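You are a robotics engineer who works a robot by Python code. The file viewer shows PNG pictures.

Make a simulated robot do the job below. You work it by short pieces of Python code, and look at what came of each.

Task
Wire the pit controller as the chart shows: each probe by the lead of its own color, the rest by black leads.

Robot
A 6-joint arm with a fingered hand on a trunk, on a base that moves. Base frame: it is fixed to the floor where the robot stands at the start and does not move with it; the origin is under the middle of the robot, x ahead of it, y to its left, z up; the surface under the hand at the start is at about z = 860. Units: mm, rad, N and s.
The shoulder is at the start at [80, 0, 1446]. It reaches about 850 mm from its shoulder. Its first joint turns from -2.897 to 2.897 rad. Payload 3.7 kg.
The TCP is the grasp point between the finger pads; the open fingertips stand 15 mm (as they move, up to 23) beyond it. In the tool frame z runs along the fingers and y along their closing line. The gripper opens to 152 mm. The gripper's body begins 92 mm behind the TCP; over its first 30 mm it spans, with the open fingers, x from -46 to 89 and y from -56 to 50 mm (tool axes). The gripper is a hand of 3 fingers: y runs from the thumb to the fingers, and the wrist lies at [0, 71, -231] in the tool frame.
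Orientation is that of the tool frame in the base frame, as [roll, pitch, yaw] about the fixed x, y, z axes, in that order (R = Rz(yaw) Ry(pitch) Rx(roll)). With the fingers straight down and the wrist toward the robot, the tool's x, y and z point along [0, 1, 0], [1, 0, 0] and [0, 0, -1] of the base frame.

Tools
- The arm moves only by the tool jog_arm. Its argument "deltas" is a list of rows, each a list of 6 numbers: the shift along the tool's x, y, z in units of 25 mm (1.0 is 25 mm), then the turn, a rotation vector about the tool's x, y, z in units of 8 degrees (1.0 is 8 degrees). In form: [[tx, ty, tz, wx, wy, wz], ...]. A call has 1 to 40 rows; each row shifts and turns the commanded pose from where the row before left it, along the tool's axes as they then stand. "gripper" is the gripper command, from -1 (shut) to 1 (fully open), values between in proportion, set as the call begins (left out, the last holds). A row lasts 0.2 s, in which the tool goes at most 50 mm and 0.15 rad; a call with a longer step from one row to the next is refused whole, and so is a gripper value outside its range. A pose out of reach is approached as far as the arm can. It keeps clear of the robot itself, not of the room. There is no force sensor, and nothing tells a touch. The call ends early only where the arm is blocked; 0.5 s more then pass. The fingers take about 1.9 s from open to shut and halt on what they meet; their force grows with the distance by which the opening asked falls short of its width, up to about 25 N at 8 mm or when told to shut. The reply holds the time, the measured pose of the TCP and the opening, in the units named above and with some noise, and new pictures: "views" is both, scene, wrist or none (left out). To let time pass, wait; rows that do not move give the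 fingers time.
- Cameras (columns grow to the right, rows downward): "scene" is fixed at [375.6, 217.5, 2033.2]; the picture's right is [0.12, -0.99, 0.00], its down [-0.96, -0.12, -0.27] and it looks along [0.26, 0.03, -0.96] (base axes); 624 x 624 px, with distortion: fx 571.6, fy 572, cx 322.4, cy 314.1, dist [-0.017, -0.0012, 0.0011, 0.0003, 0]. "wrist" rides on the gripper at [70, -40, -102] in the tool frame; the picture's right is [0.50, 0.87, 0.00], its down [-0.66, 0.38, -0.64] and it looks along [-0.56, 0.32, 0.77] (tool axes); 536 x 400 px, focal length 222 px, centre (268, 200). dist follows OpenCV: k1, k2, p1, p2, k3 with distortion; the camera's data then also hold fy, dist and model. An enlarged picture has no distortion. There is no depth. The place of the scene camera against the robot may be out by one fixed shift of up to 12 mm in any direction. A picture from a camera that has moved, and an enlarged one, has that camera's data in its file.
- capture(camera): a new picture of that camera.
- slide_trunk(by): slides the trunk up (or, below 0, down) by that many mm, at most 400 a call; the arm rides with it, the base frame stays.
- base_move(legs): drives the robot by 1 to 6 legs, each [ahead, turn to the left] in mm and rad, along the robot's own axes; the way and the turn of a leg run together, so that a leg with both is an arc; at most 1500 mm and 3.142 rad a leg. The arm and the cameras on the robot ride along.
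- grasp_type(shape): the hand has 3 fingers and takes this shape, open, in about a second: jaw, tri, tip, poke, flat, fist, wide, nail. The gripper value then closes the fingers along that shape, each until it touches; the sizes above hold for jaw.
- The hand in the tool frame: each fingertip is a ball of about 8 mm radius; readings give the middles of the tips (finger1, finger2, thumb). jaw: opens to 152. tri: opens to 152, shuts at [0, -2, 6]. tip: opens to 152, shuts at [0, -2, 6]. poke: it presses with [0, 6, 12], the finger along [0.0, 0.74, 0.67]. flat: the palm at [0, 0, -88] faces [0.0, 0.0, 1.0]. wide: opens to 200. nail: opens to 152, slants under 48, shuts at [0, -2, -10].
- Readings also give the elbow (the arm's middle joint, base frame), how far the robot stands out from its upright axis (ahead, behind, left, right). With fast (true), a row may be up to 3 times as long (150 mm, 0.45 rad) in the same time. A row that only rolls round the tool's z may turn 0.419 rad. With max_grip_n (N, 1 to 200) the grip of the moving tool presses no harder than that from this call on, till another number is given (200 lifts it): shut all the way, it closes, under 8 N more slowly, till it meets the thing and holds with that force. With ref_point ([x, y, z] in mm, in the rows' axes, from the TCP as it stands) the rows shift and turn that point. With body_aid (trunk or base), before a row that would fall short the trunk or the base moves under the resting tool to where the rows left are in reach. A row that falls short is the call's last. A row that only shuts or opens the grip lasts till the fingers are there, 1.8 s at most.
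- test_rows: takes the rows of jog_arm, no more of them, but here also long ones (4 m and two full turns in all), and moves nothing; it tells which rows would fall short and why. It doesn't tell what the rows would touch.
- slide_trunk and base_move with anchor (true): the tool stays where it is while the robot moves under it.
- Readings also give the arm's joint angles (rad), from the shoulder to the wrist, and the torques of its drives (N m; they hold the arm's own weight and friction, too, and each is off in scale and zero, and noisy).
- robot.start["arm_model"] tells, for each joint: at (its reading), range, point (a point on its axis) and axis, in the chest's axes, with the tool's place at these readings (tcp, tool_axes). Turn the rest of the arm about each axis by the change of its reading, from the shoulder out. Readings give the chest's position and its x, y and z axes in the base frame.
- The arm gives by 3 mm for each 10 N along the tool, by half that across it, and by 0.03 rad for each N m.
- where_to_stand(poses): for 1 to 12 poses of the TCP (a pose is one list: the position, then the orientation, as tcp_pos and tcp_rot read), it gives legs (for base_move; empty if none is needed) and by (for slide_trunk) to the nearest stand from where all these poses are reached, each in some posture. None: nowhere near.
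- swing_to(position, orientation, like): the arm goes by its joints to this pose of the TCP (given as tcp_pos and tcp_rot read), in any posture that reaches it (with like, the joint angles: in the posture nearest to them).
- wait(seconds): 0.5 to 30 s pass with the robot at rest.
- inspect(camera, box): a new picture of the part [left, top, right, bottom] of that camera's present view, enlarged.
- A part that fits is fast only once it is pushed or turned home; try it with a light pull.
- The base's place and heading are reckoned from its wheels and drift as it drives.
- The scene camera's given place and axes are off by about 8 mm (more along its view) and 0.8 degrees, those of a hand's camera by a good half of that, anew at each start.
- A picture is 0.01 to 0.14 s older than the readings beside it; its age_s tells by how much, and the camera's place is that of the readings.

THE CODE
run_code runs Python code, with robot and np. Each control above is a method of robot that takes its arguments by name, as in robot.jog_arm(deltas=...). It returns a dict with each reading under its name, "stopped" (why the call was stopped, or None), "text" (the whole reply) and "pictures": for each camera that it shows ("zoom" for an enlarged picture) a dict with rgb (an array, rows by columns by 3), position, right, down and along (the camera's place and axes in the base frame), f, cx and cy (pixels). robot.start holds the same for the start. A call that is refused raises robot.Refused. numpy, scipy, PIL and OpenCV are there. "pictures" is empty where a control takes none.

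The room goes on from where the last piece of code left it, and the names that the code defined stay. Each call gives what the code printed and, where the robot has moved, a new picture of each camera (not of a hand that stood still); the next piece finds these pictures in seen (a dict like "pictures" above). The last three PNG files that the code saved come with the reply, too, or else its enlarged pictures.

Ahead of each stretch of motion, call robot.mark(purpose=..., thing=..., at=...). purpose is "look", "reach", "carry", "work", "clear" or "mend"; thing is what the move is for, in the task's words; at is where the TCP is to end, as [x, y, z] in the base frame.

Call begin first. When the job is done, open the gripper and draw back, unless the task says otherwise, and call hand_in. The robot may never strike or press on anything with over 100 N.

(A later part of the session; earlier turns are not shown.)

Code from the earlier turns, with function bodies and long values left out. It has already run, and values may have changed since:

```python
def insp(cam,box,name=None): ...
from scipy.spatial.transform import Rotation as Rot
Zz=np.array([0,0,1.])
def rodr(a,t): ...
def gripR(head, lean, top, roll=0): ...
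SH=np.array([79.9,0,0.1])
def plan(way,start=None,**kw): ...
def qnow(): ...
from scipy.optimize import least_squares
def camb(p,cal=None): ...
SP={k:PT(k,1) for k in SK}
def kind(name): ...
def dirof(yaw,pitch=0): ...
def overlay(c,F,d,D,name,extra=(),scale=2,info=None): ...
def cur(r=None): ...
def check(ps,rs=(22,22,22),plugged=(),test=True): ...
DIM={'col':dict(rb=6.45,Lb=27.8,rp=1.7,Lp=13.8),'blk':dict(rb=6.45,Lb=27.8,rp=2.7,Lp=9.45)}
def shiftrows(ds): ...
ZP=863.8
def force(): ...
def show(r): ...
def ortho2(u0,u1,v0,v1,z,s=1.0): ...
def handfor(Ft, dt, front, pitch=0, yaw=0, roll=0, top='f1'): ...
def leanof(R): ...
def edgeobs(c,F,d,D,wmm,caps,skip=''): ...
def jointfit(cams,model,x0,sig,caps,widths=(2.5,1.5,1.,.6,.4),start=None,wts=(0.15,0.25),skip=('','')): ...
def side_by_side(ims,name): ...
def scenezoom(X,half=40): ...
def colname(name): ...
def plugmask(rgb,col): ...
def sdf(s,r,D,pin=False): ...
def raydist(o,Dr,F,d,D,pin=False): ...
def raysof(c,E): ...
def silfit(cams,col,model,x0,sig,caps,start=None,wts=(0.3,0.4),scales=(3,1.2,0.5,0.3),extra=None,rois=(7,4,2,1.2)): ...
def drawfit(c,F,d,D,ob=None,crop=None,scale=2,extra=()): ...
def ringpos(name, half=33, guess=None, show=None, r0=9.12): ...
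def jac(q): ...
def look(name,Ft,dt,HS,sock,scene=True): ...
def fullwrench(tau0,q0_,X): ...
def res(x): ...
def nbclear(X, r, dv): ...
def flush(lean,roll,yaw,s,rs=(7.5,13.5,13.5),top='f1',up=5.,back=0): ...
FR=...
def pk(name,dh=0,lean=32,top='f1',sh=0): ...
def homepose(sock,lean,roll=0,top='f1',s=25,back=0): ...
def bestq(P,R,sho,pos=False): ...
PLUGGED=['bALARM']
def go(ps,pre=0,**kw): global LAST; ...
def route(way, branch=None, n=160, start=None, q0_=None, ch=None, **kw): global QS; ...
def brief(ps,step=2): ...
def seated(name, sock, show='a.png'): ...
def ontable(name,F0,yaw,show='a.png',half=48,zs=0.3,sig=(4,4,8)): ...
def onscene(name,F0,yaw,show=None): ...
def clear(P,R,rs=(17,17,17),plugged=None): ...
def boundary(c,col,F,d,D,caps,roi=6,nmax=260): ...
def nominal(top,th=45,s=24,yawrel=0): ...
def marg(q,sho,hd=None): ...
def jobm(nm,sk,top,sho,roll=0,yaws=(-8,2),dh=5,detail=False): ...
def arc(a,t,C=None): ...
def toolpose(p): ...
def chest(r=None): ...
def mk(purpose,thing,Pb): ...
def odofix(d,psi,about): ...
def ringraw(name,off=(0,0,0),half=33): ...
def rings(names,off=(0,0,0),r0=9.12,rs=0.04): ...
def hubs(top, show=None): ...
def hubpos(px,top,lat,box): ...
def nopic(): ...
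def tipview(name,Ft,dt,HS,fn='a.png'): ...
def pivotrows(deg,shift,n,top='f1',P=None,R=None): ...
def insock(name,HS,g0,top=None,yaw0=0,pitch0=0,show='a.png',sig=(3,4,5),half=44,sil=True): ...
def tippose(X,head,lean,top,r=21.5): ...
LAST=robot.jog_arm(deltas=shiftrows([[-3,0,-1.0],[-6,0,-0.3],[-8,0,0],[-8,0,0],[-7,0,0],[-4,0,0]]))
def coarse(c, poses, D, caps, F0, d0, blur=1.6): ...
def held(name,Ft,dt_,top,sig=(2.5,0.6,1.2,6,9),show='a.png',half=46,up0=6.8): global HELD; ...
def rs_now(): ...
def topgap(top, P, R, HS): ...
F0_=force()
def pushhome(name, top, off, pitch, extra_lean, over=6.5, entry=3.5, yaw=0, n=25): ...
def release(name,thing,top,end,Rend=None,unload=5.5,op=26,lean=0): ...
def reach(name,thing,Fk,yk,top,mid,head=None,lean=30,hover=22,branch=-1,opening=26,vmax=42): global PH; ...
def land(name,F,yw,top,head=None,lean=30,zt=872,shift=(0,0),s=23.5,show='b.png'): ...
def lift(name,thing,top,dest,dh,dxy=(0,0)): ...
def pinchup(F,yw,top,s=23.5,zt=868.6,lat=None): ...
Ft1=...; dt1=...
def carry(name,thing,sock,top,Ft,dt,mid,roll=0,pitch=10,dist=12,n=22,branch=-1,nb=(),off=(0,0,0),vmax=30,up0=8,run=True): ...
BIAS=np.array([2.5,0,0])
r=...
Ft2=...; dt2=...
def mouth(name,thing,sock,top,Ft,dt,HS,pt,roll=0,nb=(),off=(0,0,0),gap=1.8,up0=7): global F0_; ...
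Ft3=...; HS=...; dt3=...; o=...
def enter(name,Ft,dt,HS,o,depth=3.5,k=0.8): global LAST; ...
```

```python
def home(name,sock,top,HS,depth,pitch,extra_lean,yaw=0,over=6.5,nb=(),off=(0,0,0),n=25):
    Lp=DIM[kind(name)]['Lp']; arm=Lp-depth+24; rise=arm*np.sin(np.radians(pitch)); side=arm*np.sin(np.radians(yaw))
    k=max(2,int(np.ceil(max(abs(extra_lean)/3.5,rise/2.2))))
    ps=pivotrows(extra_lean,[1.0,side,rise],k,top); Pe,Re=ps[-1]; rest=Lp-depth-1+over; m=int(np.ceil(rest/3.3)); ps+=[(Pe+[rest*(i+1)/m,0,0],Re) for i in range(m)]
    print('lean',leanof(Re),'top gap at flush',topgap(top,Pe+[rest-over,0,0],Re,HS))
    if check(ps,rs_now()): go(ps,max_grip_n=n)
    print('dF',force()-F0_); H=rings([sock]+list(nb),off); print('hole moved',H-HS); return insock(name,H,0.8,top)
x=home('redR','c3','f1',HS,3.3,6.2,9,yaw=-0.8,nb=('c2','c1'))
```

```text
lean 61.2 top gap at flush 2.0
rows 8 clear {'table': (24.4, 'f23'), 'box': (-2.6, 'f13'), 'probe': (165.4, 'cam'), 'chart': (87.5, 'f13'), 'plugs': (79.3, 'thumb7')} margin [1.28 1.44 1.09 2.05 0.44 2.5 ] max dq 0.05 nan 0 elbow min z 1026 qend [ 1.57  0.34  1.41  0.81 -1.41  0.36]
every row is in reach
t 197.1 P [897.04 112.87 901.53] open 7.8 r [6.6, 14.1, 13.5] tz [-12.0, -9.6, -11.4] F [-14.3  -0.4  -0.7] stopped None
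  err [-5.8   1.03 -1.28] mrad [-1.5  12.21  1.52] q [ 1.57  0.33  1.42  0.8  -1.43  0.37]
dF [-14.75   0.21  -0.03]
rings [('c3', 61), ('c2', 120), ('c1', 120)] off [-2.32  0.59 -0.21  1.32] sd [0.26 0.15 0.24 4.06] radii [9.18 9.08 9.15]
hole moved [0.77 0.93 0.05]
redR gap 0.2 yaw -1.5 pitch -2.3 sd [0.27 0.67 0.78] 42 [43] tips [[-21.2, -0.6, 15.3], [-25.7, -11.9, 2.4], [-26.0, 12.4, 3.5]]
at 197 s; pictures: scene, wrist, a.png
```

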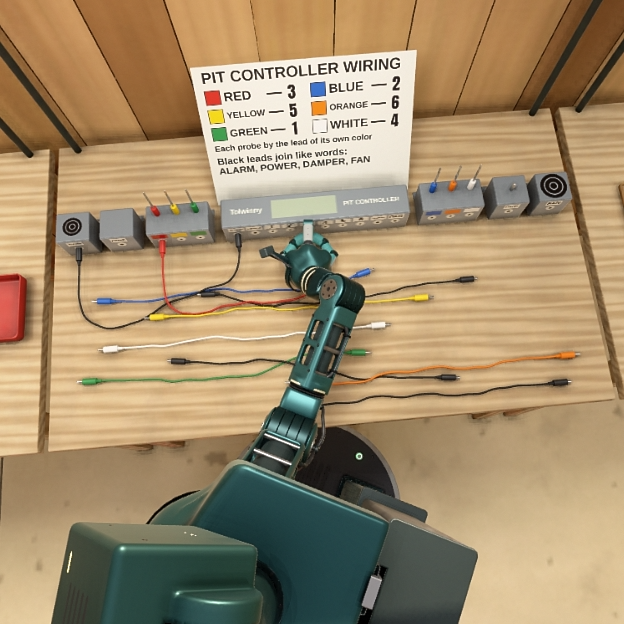

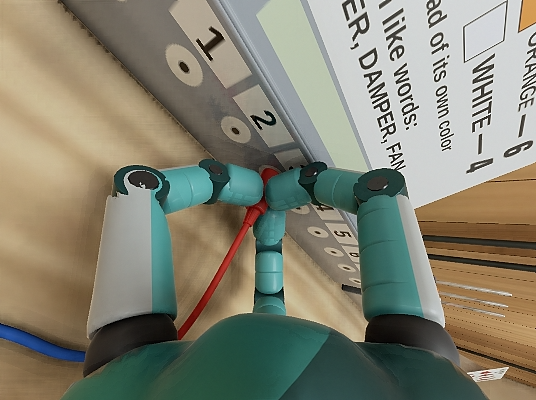

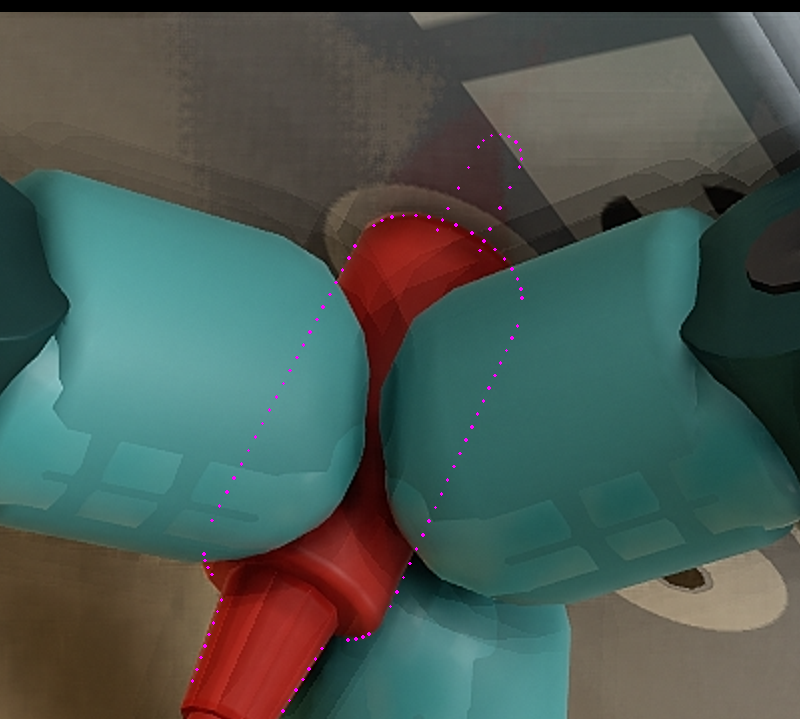

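```python
BIAS=np.array([2.5,0,0])
release('redR','red lead, right plug','f1',[-62,-6,40],gripR(-4,50,'f1'),lean=3); PLUGGED.append('c3')
seated('redR','c3'); ortho2(500,960,-480,640,ZP,1.35).save('b.png')
```

```text
rows 7 clear {'table': (21.8, 'f23'), 'box': (-2.6, 'f12'), 'probe': (167.8, 'cam'), 'chart': (85.3, 'f13'), 'plugs': (78.2, 'thumb7')} margin [1.23 1.38 0.83 2.03 0.19 2.39] max dq 0.15 nan 0 elbow min z 1020 qend [ 1.62  0.3   1.74  0.75 -1.81  0.62]
every row is in reach
t 199.0 P [841.53 106.46 942.7 ] open 25.8 r [20.0, 21.6, 22.2] tz [-10.6, -10.1, -10.5] F [-1.2  0.   0.4] stopped None
  err [ 6.49 -0.41  1.17] mrad [-2.11 -7.62 -2.51] q [ 1.62  0.31  1.74  0.76 -1.81  0.62]
at 199 s; pictures: scene, wrist, a.png, b.png
```

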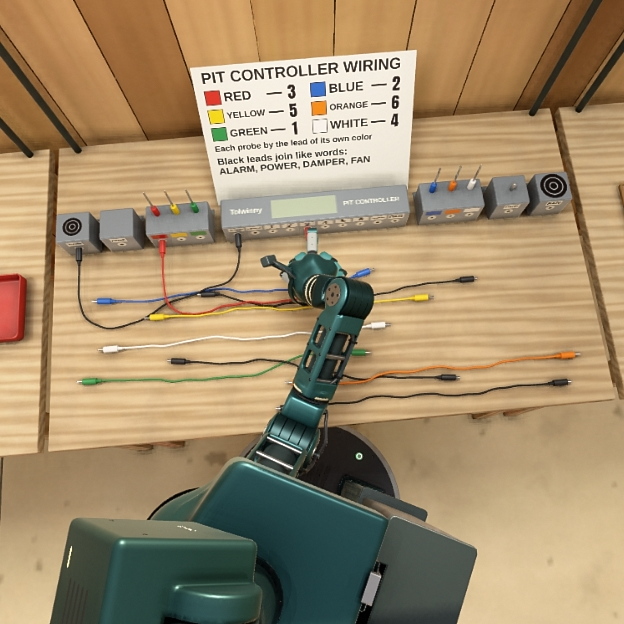

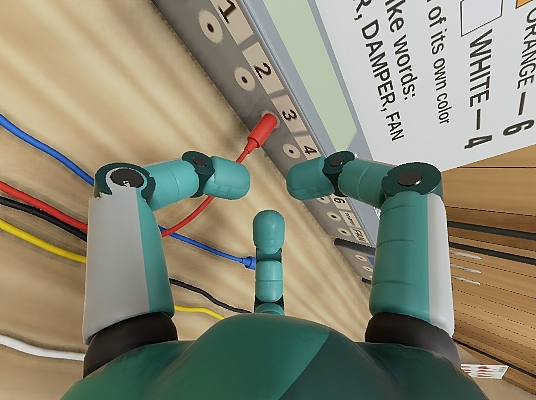

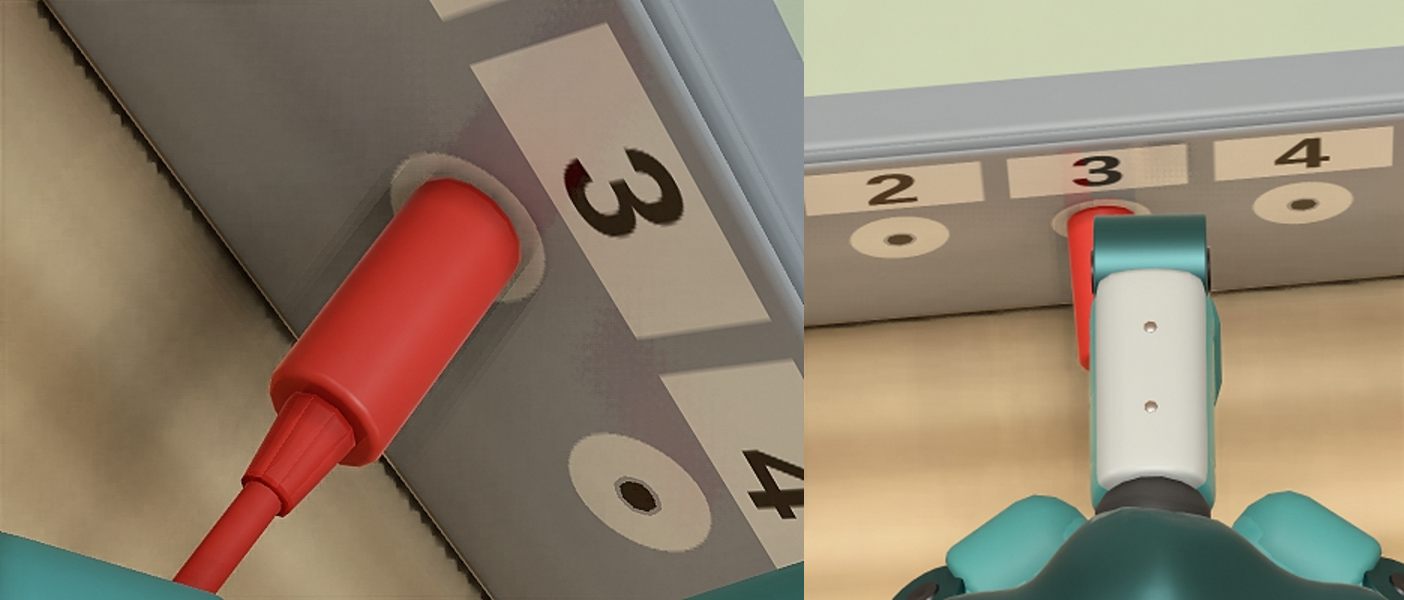

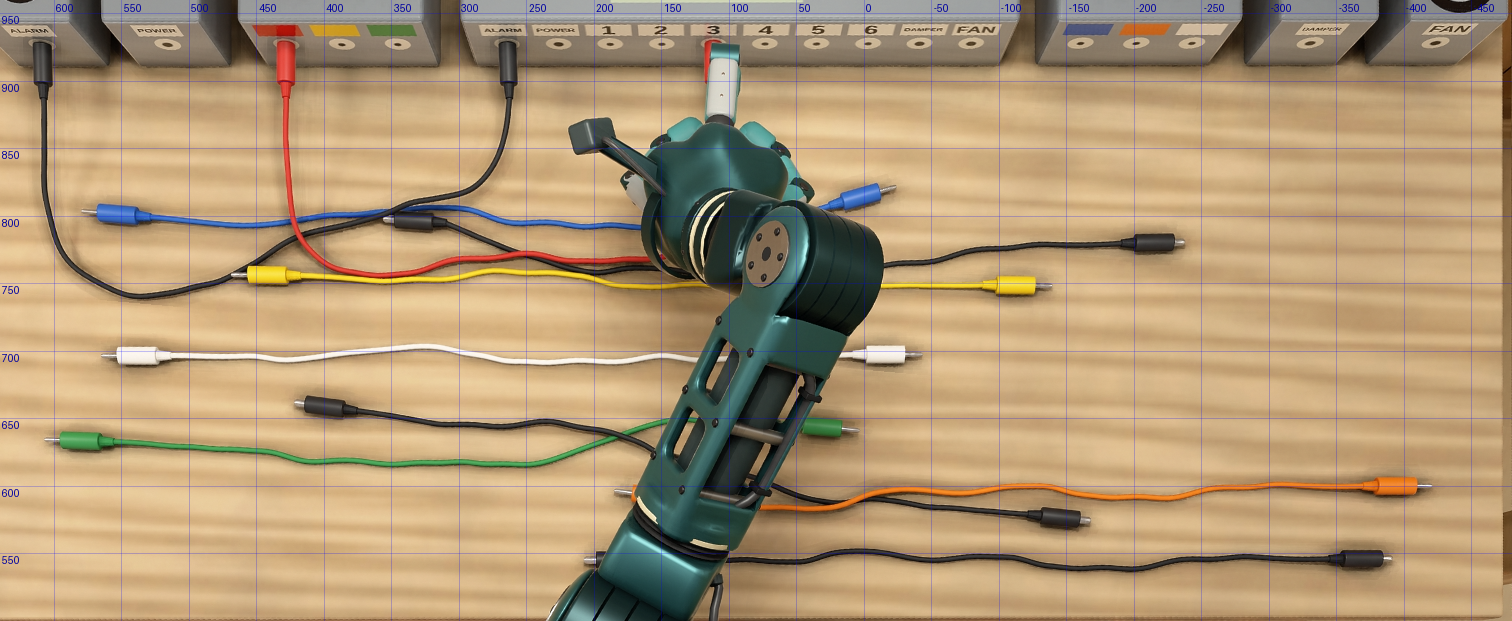

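```python
FR.update(blueR=(818,-12,-75),blueL=(810,220,88),k2L=(785,60,90),whL=(700,270,90),k4L=(543,150,90))
C,Rc=chest(); Rc=np.eye(3)
jobs=[('blueR','bblue','f1',0,(-3,3)),('blueL','c2','thumb',-25,(-6,2)),('k2R','bFAN','f1',0,(-3,3)),('k2L','cFAN','thumb',0,(-6,2)),('yelR','c5','f1',0,(-3,3)),('whR','bwh','f1',0,(-3,3)),('whL','c4','thumb',25,(-6,2)),('orR','bor','f1',25,(-3,3)),('orL','c6','thumb',25,(-6,2)),('k4R','bDAMPER','f1',0,(-3,3)),('k4L','cDAMPER','thumb',25,(-6,2))]
print(' '*18+'  '.join((j[1]).ljust(8) for j in jobs))
for sho in [(su,sv,sz) for su in (340,380,420) for sv in (-30,-90,-150,-210) for sz in (1340,1385)]:
    print(str(sho).ljust(17),' | '.join('%3d %3d'%tuple(np.clip(np.round(100*np.array(jobm(j[0],j[1],j[2],sho,j[3],j[4]))),-9,99)) for j in jobs))
Rc=chest()[1]
```

```text
bblue     c2        bFAN      cFAN      c5        bwh       c4        bor       c6        bDAMPER   cDAMPER 
(340, -30, 1340)   67  26 |  58  18 |  66  -9 |  28  -9 |  59  45 |  37  24 |  62  10 |  43  21 |  49  -9 |  35  19 |  40  -9
(340, -30, 1385)   67  38 |  42   5 |  82  -9 |  35  -6 |  63  59 |  33  37 |  78  -7 |  57  -9 |  64  -9 |  50  -9 |  46  -9
(340, -90, 1340)   54  30 |  52   7 |  65  -9 |  40  -9 |  48  54 |  21  25 |  70  16 |  43  23 |  48   0 |  38  25 |  45  -9
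(340, -90, 1385)   51  43 |  34  -9 |  78  -9 |  47  -9 |  45  67 |  16  37 |  70   4 |  59  33 |  72  -9 |  54  29 |  62  -9
(340, -150, 1340)  40  36 |  42  -9 |  62  28 |  53  10 |  32  62 |   7  28 |  73   2 |  43  30 |  47  19 |  28  24 |  49  12
(340, -150, 1385)  37  49 |  17  -9 |  61   4 |  53   8 |  28  68 |   1  41 |  59  -9 |  57  38 |  79   7 |  43  37 |  68  -4
(340, -210, 1340)  27  44 |  22  -9 |  47  24 |  65  26 |  18  72 |  -5  34 |  58  -9 |  33  39 |  49   5 |  19  27 |  47  14
(340, -210, 1385)  22  57 |  -9  -9 |  44  37 |  50  14 |  13  59 |  -9  47 |  42  -9 |  48  47 |  70  -8 |  35  39 |  75   2
(380, -30, 1340)   63  18 |  65  11 |  61  -9 |  24  -9 |  51  41 |  34  14 |  53  13 |  37  10 |  43  -9 |  28  18 |  36  -9
(380, -30, 1385)   65  30 |  60   8 |  77  -9 |  30  -7 |  63  54 |  29  27 |  82   1 |  51  20 |  59  -9 |  43  18 |  47  -9
(380, -90, 1340)   51  23 |  69   1 |  57  24 |  37  -9 |  46  49 |  17  16 |  58  13 |  38  15 |  46   5 |  32  14 |  37  -9
(380, -90, 1385)   48  36 |  55  -9 |  77  -9 |  43  -9 |  43  63 |  11  28 |  81   3 |  54  23 |  63  -5 |  48  27 |  54  -9
(380, -150, 1340)  37  31 |  60  -9 |  56  15 |  51  11 |  30  58 |   3  21 |  69  -1 |  35  23 |  48  17 |  22  15 |  43  15
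(380, -150, 1385)  33  44 |  44  -9 |  61  29 |  57  12 |  25  71 |  -4  34 |  71  -9 |  50  31 |  70   7 |  37  27 |  60   5
(380, -210, 1340)  24  39 |  47  -9 |  46  14 |  66  25 |  15  66 |  -9  28 |  70  -9 |  25  34 |  47   2 |  13  19 |  48  11
(380, -210, 1385)  19  53 |  26  -9 |  43  27 |  66  14 |   9  63 |  -9  41 |  56  -9 |  40  42 |  62  -8 |  29  31 |  65   1
(420, -30, 1340)   54  11 |  64   4 |  53  -9 |  20  -9 |  45  37 |  28   5 |  48  15 |  31   1 |  35  -9 |  22   7 |  29  -9
(420, -30, 1385)   62  23 |  70   5 |  74  -9 |  25  -9 |  60  51 |  23  18 |  86   5 |  45  10 |  52  -9 |  36  21 |  47  -9
(420, -90, 1340)   47  18 |  71  -6 |  50  10 |  35  -9 |  44  47 |  10   9 |  51   7 |  33   7 |  38  12 |  25   5 |  31  -9
(420, -90, 1385)   44  30 |  70  -8 |  71  21 |  40  -9 |  41  61 |   4  21 |  89  -1 |  48  15 |  55   0 |  40  17 |  49  -9
(420, -150, 1340)  33  26 |  74  -9 |  49   5 |  50  15 |  26  51 |  -4  15 |  59  -7 |  29  17 |  46  11 |  18   7 |  37  17
(420, -150, 1385)  29  39 |  61  -9 |  61  18 |  56  15 |  21  70 |  -9  27 |  75  -9 |  44  24 |  62   3 |  34  19 |  54   8
(420, -210, 1340)  21  36 |  63  -9 |  44   6 |  61  20 |  11  56 |  -9  23 |  72  -9 |  18  29 |  47  -4 |   9  12 |  47   5
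(420, -210, 1385)  15  49 |  48  -9 |  41  18 |  72  11 |   4  66 |  -5  36 |  62  -9 |  34  36 |  53  -9 |  25  24 |  53  -3
at 199 s; pictures: none, as the robot has not moved
```

```python
mk('reach','blue lead, right plug',np.array([815,0,870.]))
H0=rings(['c2','c1','c4'],(0,0,0))-SP['c2']; P,R=cur()
LAST=robot.base_move(legs=[[-90,-2.16],[180,0]],anchor=True); print(LAST['stopped']); show(LAST)
P2,R2=cur(); print(P2-P,Rot.from_matrix(R2@R.T).as_rotvec()*1000); C,Rc=chest(); print(C,C+Rc@SH,qnow(),LAST['robot x, y, heading'])
c=camb(insp('wrist',[0,0,536,400])); overlay(c,None,None,None,'a.png',extra=[SP[k] for k in ('c1','c2','c3','c4','c5')])
```

```text
rings [('c2', 120), ('c1', 120), ('c4', 120)] off [-2.33 -0.49  0.04  1.57] sd [0.25 0.14 0.29 2.9 ] radii [9.09 9.16 9.14]
None
t 220.4 P [843.94 130.3  941.08] open 25.8 r [20.0, 21.6, 22.2] tz [-10.6, -10.1, -10.5] F [-0.6 -0.2  0.3] stopped None
[ 2.41 23.85 -1.62] [ 1.58  0.09 36.89]
[ 329.28   16.2  1342.3 ] [ 370.7   -52.13 1342.33] [-1.4   0.18  1.92  0.36 -1.45  1.27] [318.8, 89.6, -0.812]
at 220 s; pictures: scene, wrist, a.png
```

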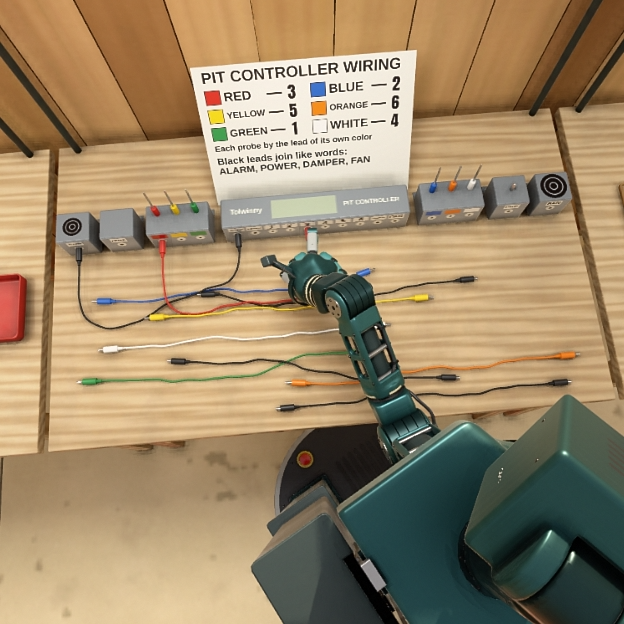

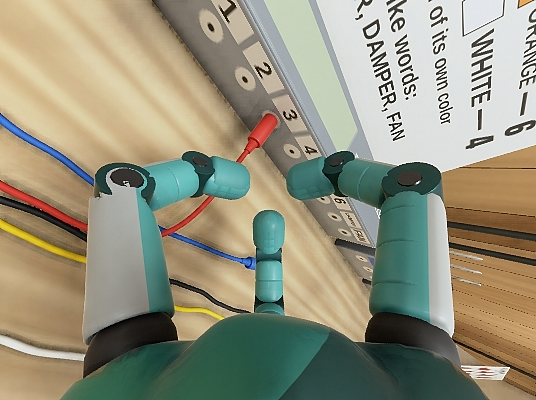

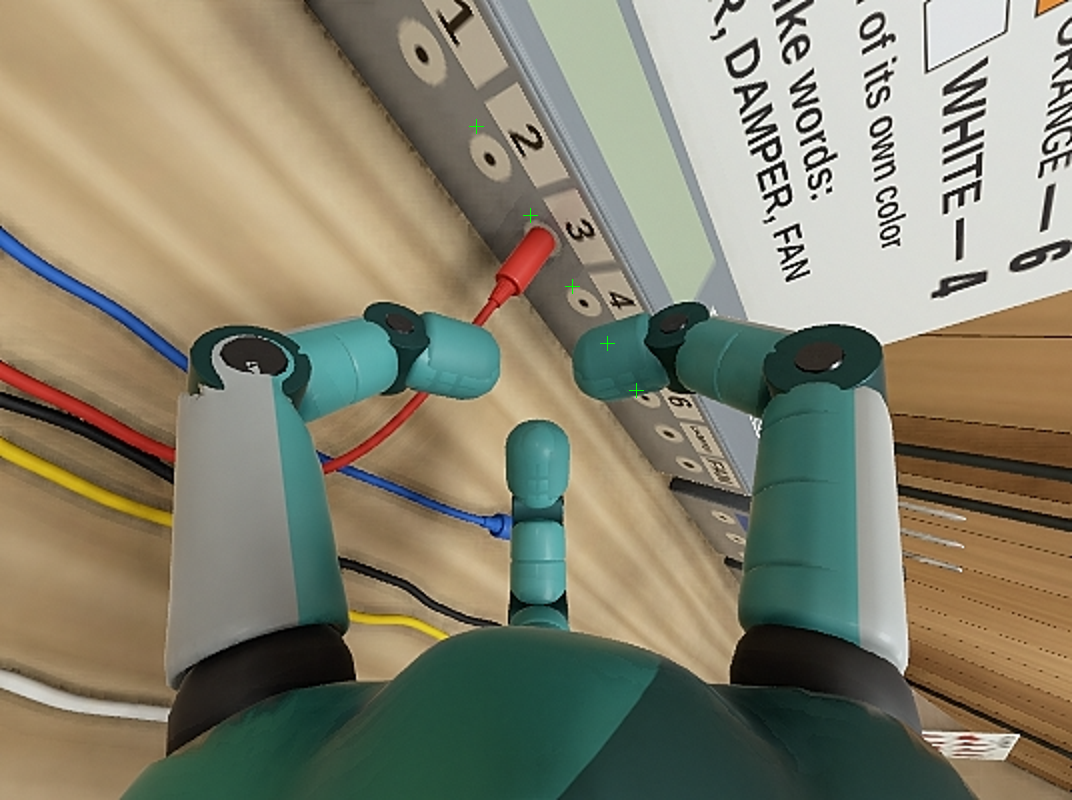

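```python
odofix(np.r_[(P-P2)[:2],0],-0.0369,P2*[1,1,0])
def regrings(names,ref_bias=(-2.3,0),it=2):
    # yaw and shift of the odometry from several rings in view
    for k in range(it):
        ob=[o for o in (ringraw(n) for n in names) if o and o['inl']>=60]; ref=np.mean([SP[o['name']] for o in ob],0)
        def res(x):
            out=[]
            for o in ob:
                H=ref+x[:3]+rodr(Zz,x[3]/1000)@(SP[o['name']]-ref); c=o['c']; w=o['X']-c['position']; L=np.linalg.norm(w); w/=L; v=H-c['position']
                out+=list((v-(v@w)*w)/0.25)+[(o['rr']*(v@w)/L-9.12)/(0.04*120/o['inl'])]
            return np.r_[out,x[3]/25,x[:3]/15]
        s=least_squares(res,np.zeros(4)); x=s.x; print([o['name'] for o in ob],x,np.sqrt(np.diag(np.linalg.inv(s.jac.T@s.jac))))
        odofix([ref_bias[0]-x[0],ref_bias[1]-x[1],0],-(x[3]-1.6)/1000,ref*[1,1,0])
regrings(['c1','c2','c4','cDAMPER','cFAN'],(-2.3,-0.5),1)
C,Rc=chest(); print(C,C+Rc@SH)
Fk,yk=onscene('blueR',(818,-12),-75)
if reach('blueR','blue lead, right plug',Fk,yk,'f1',[]):
    F,yw=ontable('blueR',Fk-BIAS,yk); print(F-Fk)
```

```text
ODO yaw -1.48 shift at centre [ -4.23 -17.28   0.  ]
['c1', 'c2', 'c4', 'cDAMPER', 'cFAN'] [-2.31 -0.44 -0.98 -0.41] [0.18 0.16 0.2  1.33]
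ODO yaw -1.37 shift at centre [ -4.26 -17.47   0.  ]
[ 323.12   10.17 1342.3 ] [ 362.14  -59.56 1342.33]
blueR scene [818.05 -10.78 -73.38] [363] [203] edge [817.98 -10.75 -73.95] 56 54
[(841, 106, 941, 50), (838, 101, 941, 46), (832, 87, 939, 39), (825, 63, 934, 33), (814, 15, 914, 30)]
at pick {'table': (2.4, 'f23'), 'box': (38.1, 'cam'), 'probe': (164.3, 'f17'), 'chart': (100.2, 'cam'), 'plugs': (40.1, 'thumb7')} 
rows 14 clear {'table': (24.6, 'f23'), 'box': (46.5, 'thumb7'), 'probe': (165.2, 'f17'), 'chart': (98.6, 'cam'), 'plugs': (37.7, 'thumb3')} margin [1.35 1.34 0.65 2.5  0.5  0.5 ] max dq 0.14 nan 0 elbow min z 1013 qend [-1.39  0.31  1.71 -0.13 -1.42  2.48]
every row is in reach
t 223.8 P [809.23   1.69 891.2 ] open 25.8 r [20.0, 21.6, 22.2] tz [-10.6, -10.1, -10.5] F [-0.6 -0.7  0.2] stopped None
  err [-2.08  1.43  1.19] mrad [ 4.61  1.08 -1.1 ] q [-1.38  0.3   1.72 -0.13 -1.43  2.48]
blueR sil [811.87 -10.06 -74.2  863.16] [228] [175] edge [812.   -10.09 -73.51 863.22] 43 43
[-5.98  0.66 -0.58]
at 224 s; pictures: scene, wrist, a.png
```

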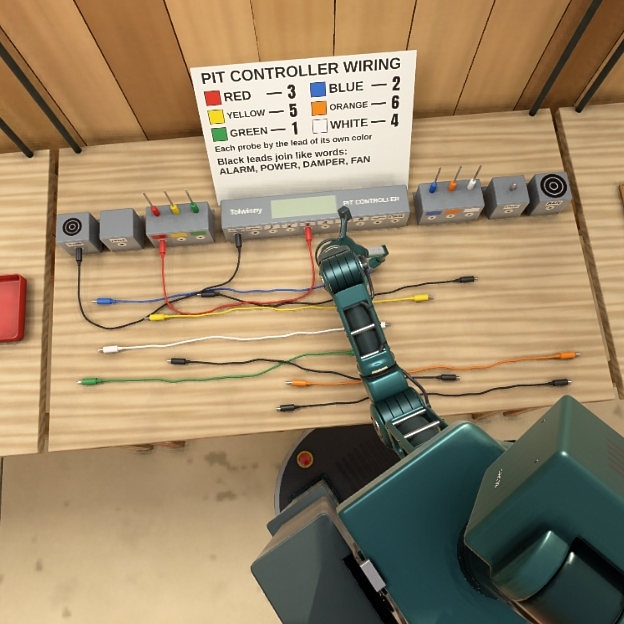

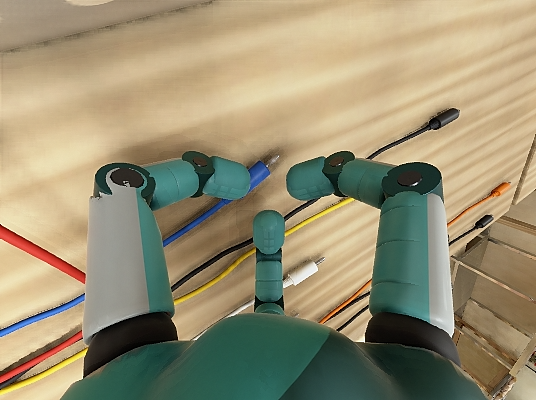

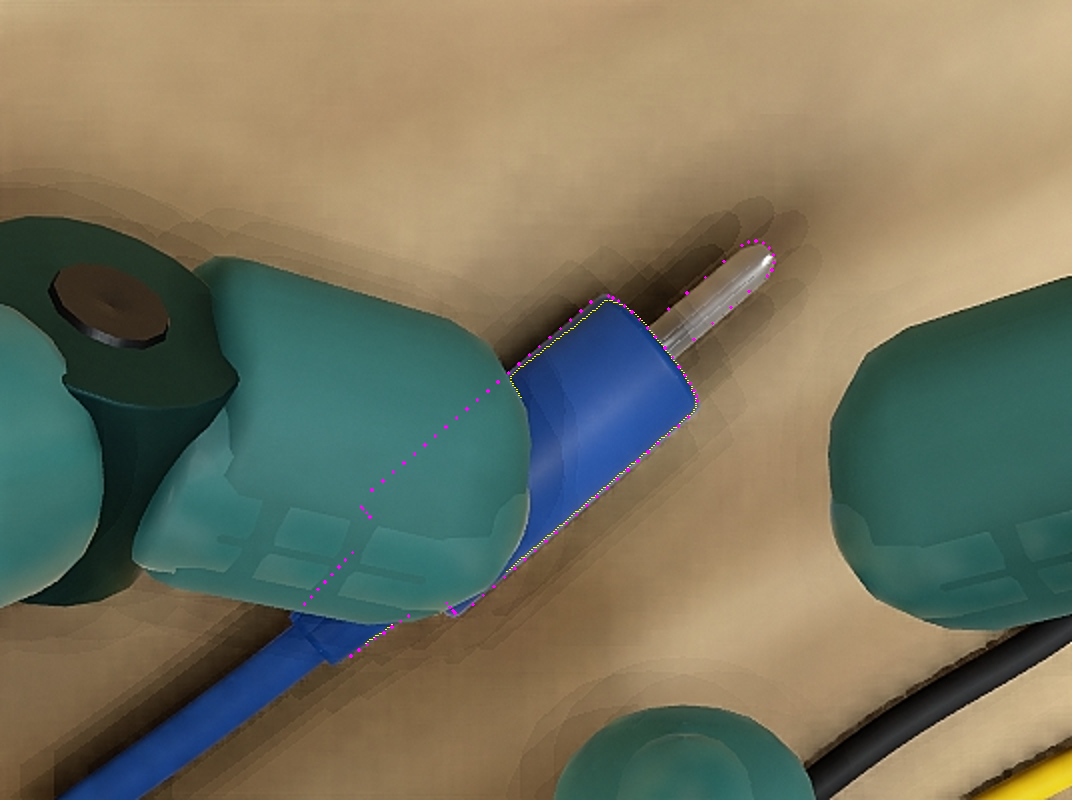

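```python
BIAS=np.array([5.,-0.5,0])
F1,yw1=land('blueR',F,yw,'f1',zt=871.5,show=None)
pinchup(F1,yw1,'f1',s=24,zt=868.2)
r=lift('blueR','blue lead, right plug','f1',SP['bblue']-[20,0,0],-5,(0,-10))
if r: Ft1,dt1=r
```

```text
rows 3 clear {'table': (2.9, 'f23'), 'box': (39.2, 'cam'), 'probe': (165.1, 'f17'), 'chart': (100.6, 'cam'), 'plugs': (40.0, 'thumb7')} margin [1.48 1.43 0.84 2.73 0.57 0.52] max dq 0.03 nan 0 elbow min z 1023 qend [-1.39  0.28  1.66 -0.13 -1.35  2.48]
every row is in reach
t 224.8 P [810.91   0.7  867.98] open 25.8 r [20.0, 21.6, 22.2] tz [-10.6, -10.1, -10.5] F [ 0.5 -1.  -0.7] stopped None
  err [ 2.16 -0.2  -0.53] mrad [-5.58  1.45  2.08] q [-1.39  0.28  1.65 -0.13 -1.35  2.48]
blueR sil [813.66 -10.82 -73.94 863.26] [375] [314] edge [813.7  -10.77 -74.09 863.44] 54 52
tips [[0.1, 0.9, 887.2], [-25.9, -18.4, 871.4], [-27.1, 19.4, 871.3]]
shift [-0.48 -0.02  0.  ] sink 3.12709272529014
t 226.1 P [809.07  -0.43 867.16] open 11.5 r [8.6, 15.6, 14.4] tz [-10.9, -9.6, -10.0] F [ 2.3 -0.4  2.7] stopped None
tip z [880.91 871.14 872.26]
rows 4 clear {'table': (2.9, 'f23'), 'box': (37.9, 'cam'), 'probe': (163.8, 'f17'), 'chart': (99.2, 'cam'), 'plugs': (45.2, 'thumb8')} margin [1.47 1.43 0.85 2.66 0.55 0.47] max dq 0.04 nan 0 elbow min z 1024 qend [-1.39  0.32  1.72 -0.21 -1.46  2.53]
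every row is in reach
t 227.3 P [809.26  -8.68 898.55] open 9.5 r [9.0, 15.5, 14.4] tz [-12.2, -9.1, -10.0] F [-0.4  0.4 -0.7] stopped None
  err [ 0.19  1.75 -1.61] mrad [5.7  0.35 2.9 ] q [-1.39  0.32  1.71 -0.2  -1.45  2.54]
blueR coarse [ 1.9   0.13 -1.05 -2.98  6.43] 61 edge [ 1.54  0.49  0.04 -3.77  5.08] inl 50 [51] | s 23.6 yaw -81.9 pitch 0.9 th_rel 30.9 yaw_rel -3.8
at 227 s; pictures: scene, wrist, a.png
```

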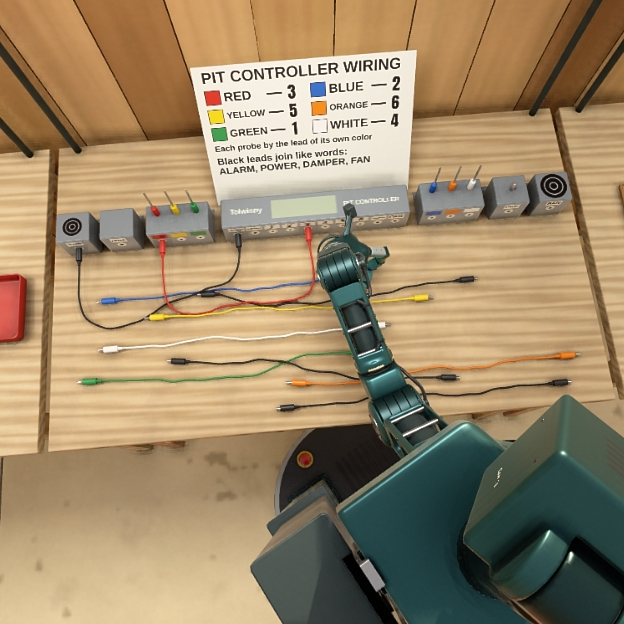

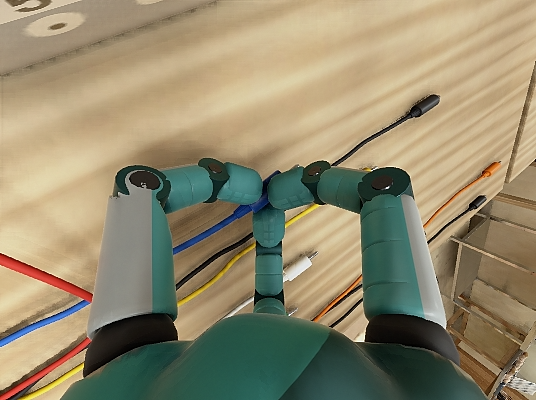

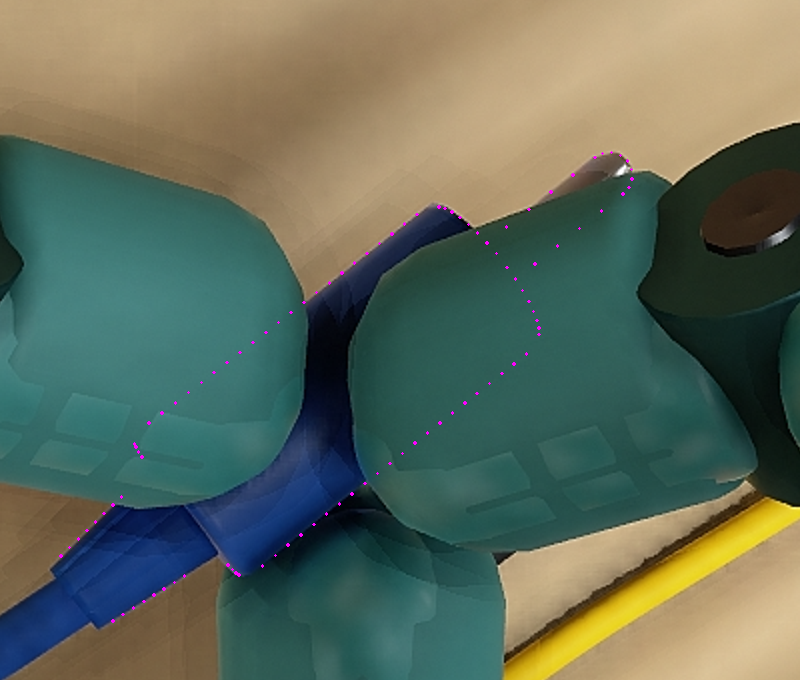

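```python
BIAS=np.array([3.,0,0])
way=[(np.array([818,-130,915.]),gripR(-85,33,'f1')),(np.array([822,-290,975.]),gripR(-70,36,'f1'))]
ps=route(way,vmax=30,v0=6,v1=8,acc=6); brief(ps,3)
mk('carry','blue lead, right plug',way[-1][0])
if check(ps,rs_now()): go(ps,max_grip_n=12)
ortho2(660,960,-400,640,ZP,1.4).save('a.png')
```

```text
[(809, -9, 899, 32), (813, -52, 902, 32), (818, -136, 916, 33), (821, -220, 942, 34), (822, -280, 970, 36)]
rows 13 clear {'table': (33.7, 'f23'), 'box': (33.1, 'thumb7'), 'probe': (39.6, 'cam'), 'chart': (87.5, 'cam'), 'plugs': (56.8, 'thumb7')} margin [1.47 1.46 0.74 2.62 0.35 0.47] max dq 0.11 nan 0 elbow min z 1029 qend [-0.66  0.42  1.83  0.24 -1.66  1.77]
every row is in reach
t 230.5 P [ 821.3  -289.97  976.19] open 9.1 r [6.3, 15.5, 14.4] tz [-12.4, -9.1, -10.0] F [-0.9 -0.4 -0.4] stopped None
  err [-0.7   0.03  1.19] mrad [-2.26  3.46 -6.3 ] q [-0.67  0.42  1.83  0.23 -1.66  1.78]
at 231 s; pictures: scene, wrist, a.png
```

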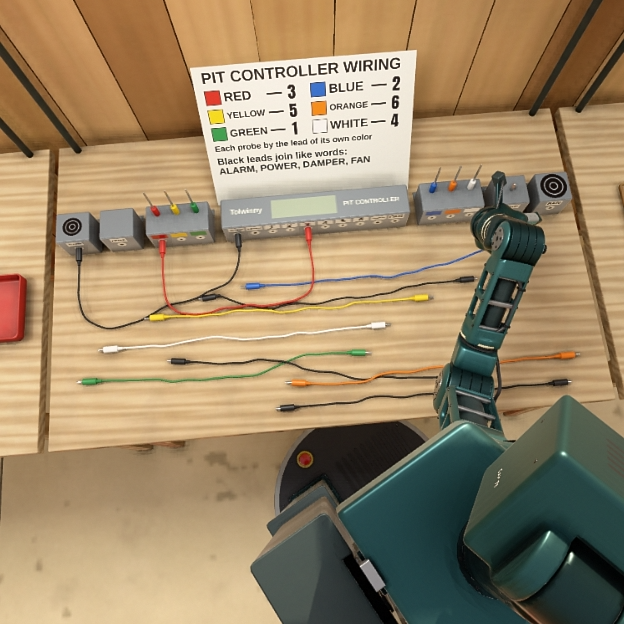

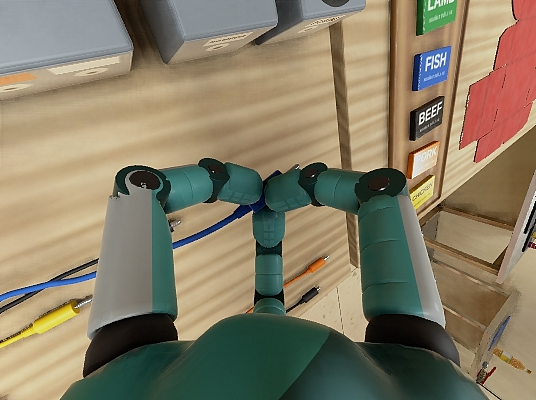

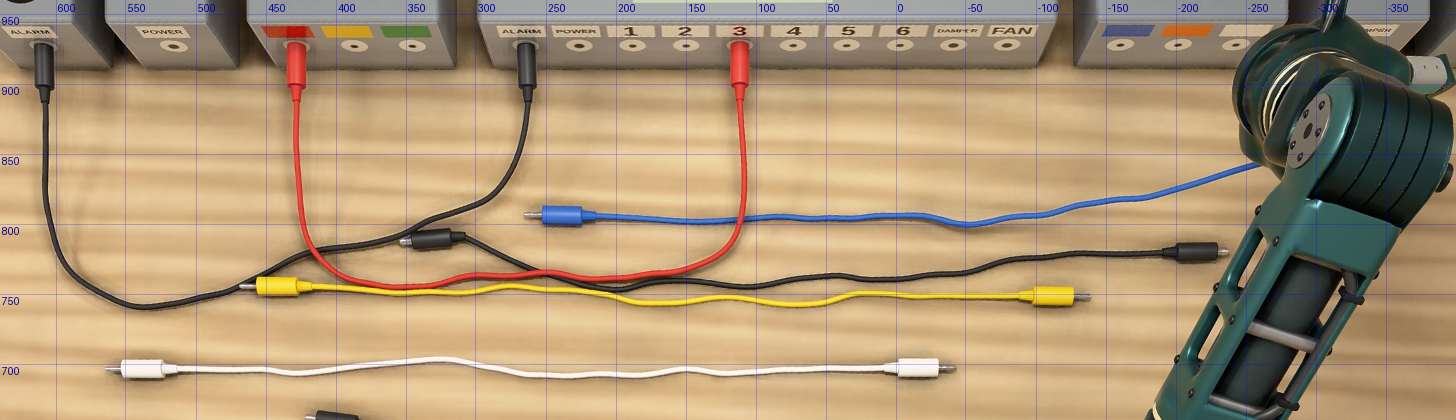

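```python
Ft1,dt1=held('blueR',Ft1,dt1,'f1',up0=7.5,show=None)
BIAS=np.array([2.5,0,0])
mid=[(np.array([826,-285,1025.]),gripR(-55,38,'f1')),(np.array([838,-215,1005.]),gripR(-25,42,'f1')),(np.array([846,-170,940.]),gripR(-5,45,'f1'))]
r=carry('blueR','blue lead, right plug','bblue','f1',Ft1,dt1,mid,pitch=8,nb=('bor','cFAN'),off=(0,0,-2),up0=7)
if r: Ft2,dt2,HS=r
```

```text
blueR coarse [-0.2   0.27 -0.89  1.52  2.14] 60 edge [-0.02  0.45 -0.43 -0.03 -0.56] inl 49 [52] | s 23.7 yaw -74.1 pitch 4.6 th_rel 31.5 yaw_rel -3.8
pre [ 872.   -150.69  895.11] 39.5
[(821, -290, 976, 36), (824, -288, 1015, 37), (831, -260, 1020, 39), (839, -209, 1001, 43), (847, -168, 933, 44), (865, -152, 895, 39)]
rows 16 clear {'table': (27.2, 'thumb3'), 'box': (13.5, 'f15'), 'probe': (49.9, 'f17'), 'chart': (102.6, 'f17'), 'plugs': (199.1, 'cam')} margin [2.19 1.45 0.59 2.14 0.07 1.22] max dq 0.15 nan 0 elbow min z 1028 qend [-0.67  0.41  1.49  0.67 -1.86  0.6 ]
every row is in reach
t 234.3 P [ 872.18 -151.94  896.7 ] open 8.0 r [2.2, 15.5, 14.4] tz [-15.0, -9.1, -10.0] F [ 0.2 -0.6 -0.3] stopped None
  err [ 0.18 -1.25  1.6 ] mrad [ 2.43 -2.49  2.72] q [-0.67  0.41  1.5   0.68 -1.86  0.59]
blueR coarse [ 0.07  0.66 -0.68 -1.    1.62] 52 edge [ 0.05  0.63 -0.71 -0.82  1.77] inl 46 [49] | s 23.5 yaw -0.7 pitch 9.9 th_rel 29.7 yaw_rel -4.6
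r [ 2.2 15.5 14.4]
rings [('bblue', 120), ('cFAN', 79)] off [-1.95  0.03  0.93  0.58] sd [0.28 0.16 0.31 3.87] radii [9.08 9.17]
tip-hole [-12.39  -1.54   0.43]
top gap at flush by pitch [(0, 29.7, -13.9), (6, 35.7, -9.8), (12, 41.7, -5.8), (18, 47.7, -2.0)]
at 234 s; pictures: scene, wrist, a.png
```

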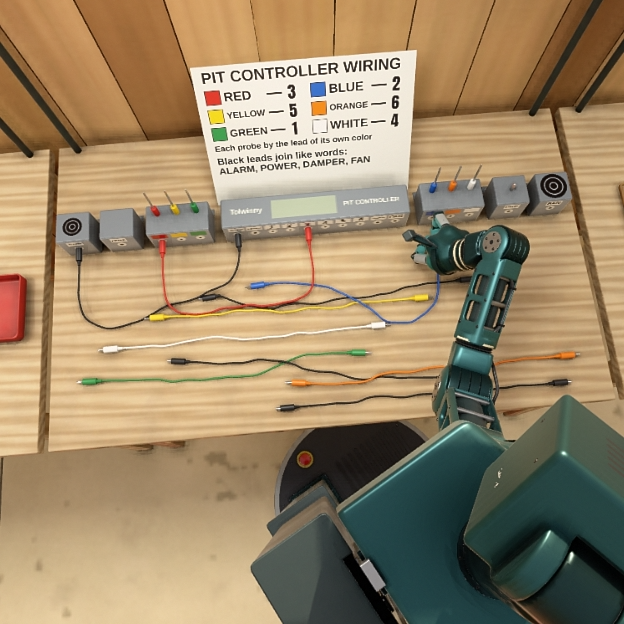

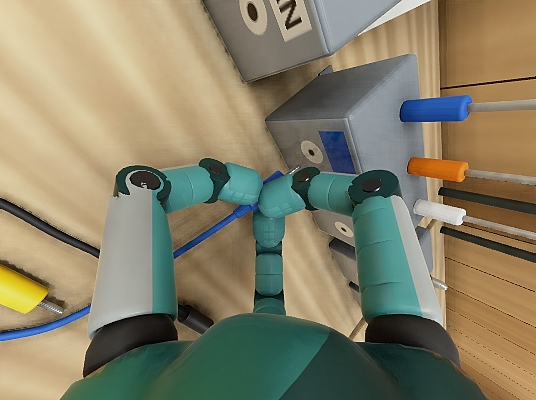

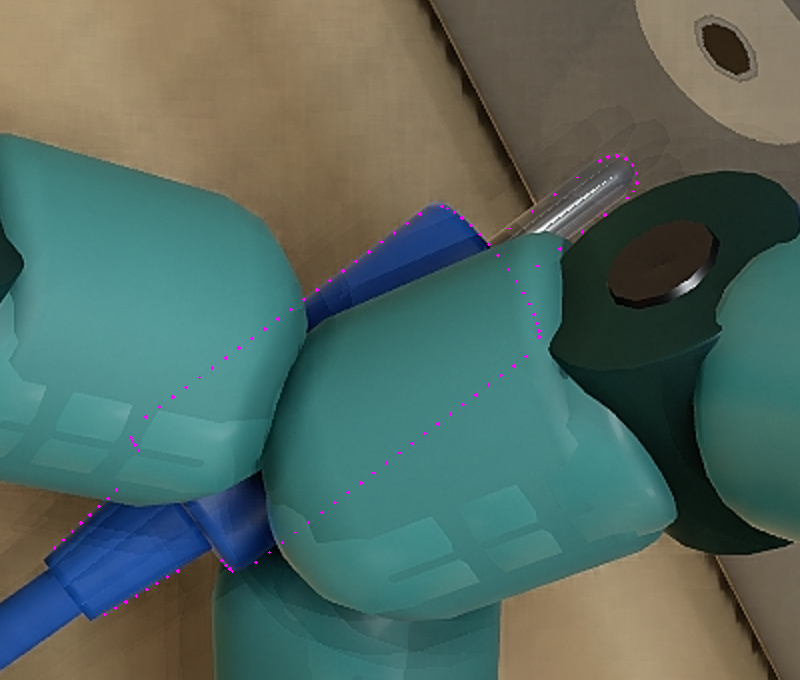

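```python
Ft3,dt3,HS,o=mouth('blueR','blue lead, right plug into the blue probe socket','bblue','f1',Ft2,dt2,HS,11,nb=('cFAN',),off=(0,0,-1),up0=7.8)
```

```text
rows 3 clear {'table': (26.6, 'thumb3'), 'box': (5.4, 'f15'), 'probe': (41.3, 'f17'), 'chart': (94.1, 'f17'), 'plugs': (197.0, 'cam')} margin [2.18 1.56 1.07 2.18 0.14 2.41] max dq 0.02 nan 0 elbow min z 1045 qend [-0.68  0.43  1.45  0.67 -1.83  0.56]
every row is in reach
t 235.4 P [ 882.59 -151.35  894.14] open 8.0 r [2.2, 15.5, 14.4] tz [-15.0, -9.1, -10.0] F [-1.1 -0.2  0.7] stopped None
  err [-0.23 -0.65 -1.28] mrad [-4.59  2.97 -3.34] q [-0.68  0.43  1.46  0.67 -1.83  0.57]
blueR coarse [ 0.03  0.81  0.06 -2.22 -3.38] 54 edge [ 0.13  0.52 -0.17 -1.6  -3.06] inl 46 [49] | s 24.0 yaw -1.8 pitch 7.8 th_rel 32.8 yaw_rel -6.2
rings [('bblue', 66), ('cFAN', 105)] off [-2.63 -0.79 -0.14  0.47] sd [0.28 0.17 0.31 3.76] radii [9.09 9.12]
tip-hole [-0.86 -1.07 -2.82] across the view 0.66 top gap now 7.9
at 235 s; pictures: scene, wrist, a.png
```

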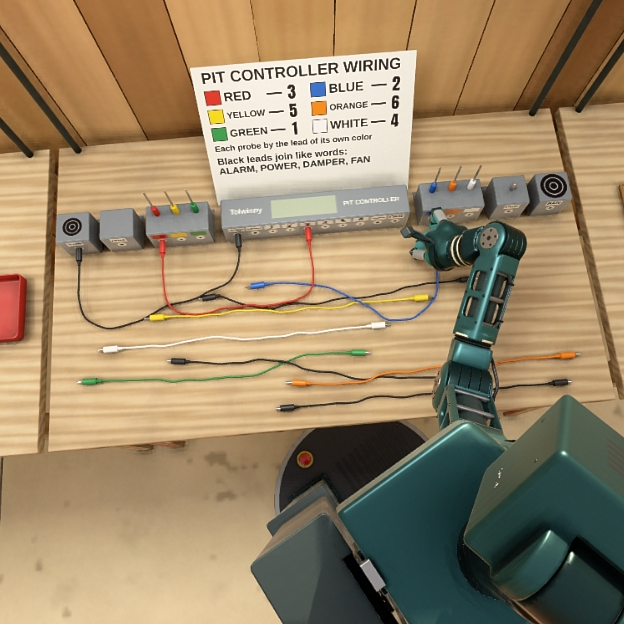

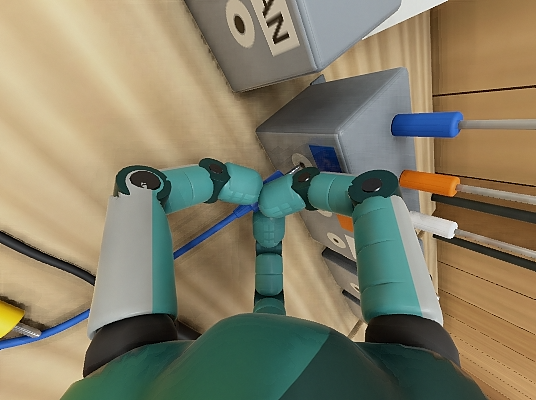

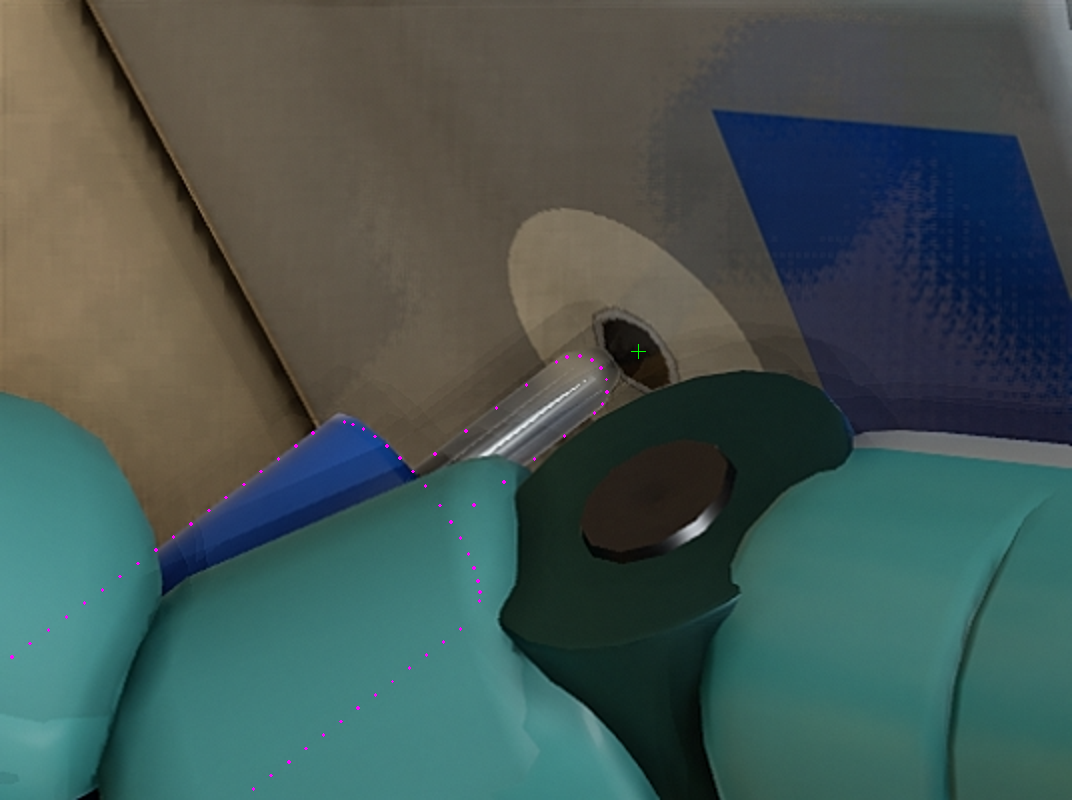

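```python
enter('blueR',Ft3,dt3,HS,np.array([-1.1,-0.7,-2.0]),k=0.9)
```

```text
moved [3.68 1.12 0.88] dF [-0.57 -0.04 -2.59] tip-hole [ 2.82  0.08 -1.96]
at 236 s; pictures: scene, wrist, a.png
```

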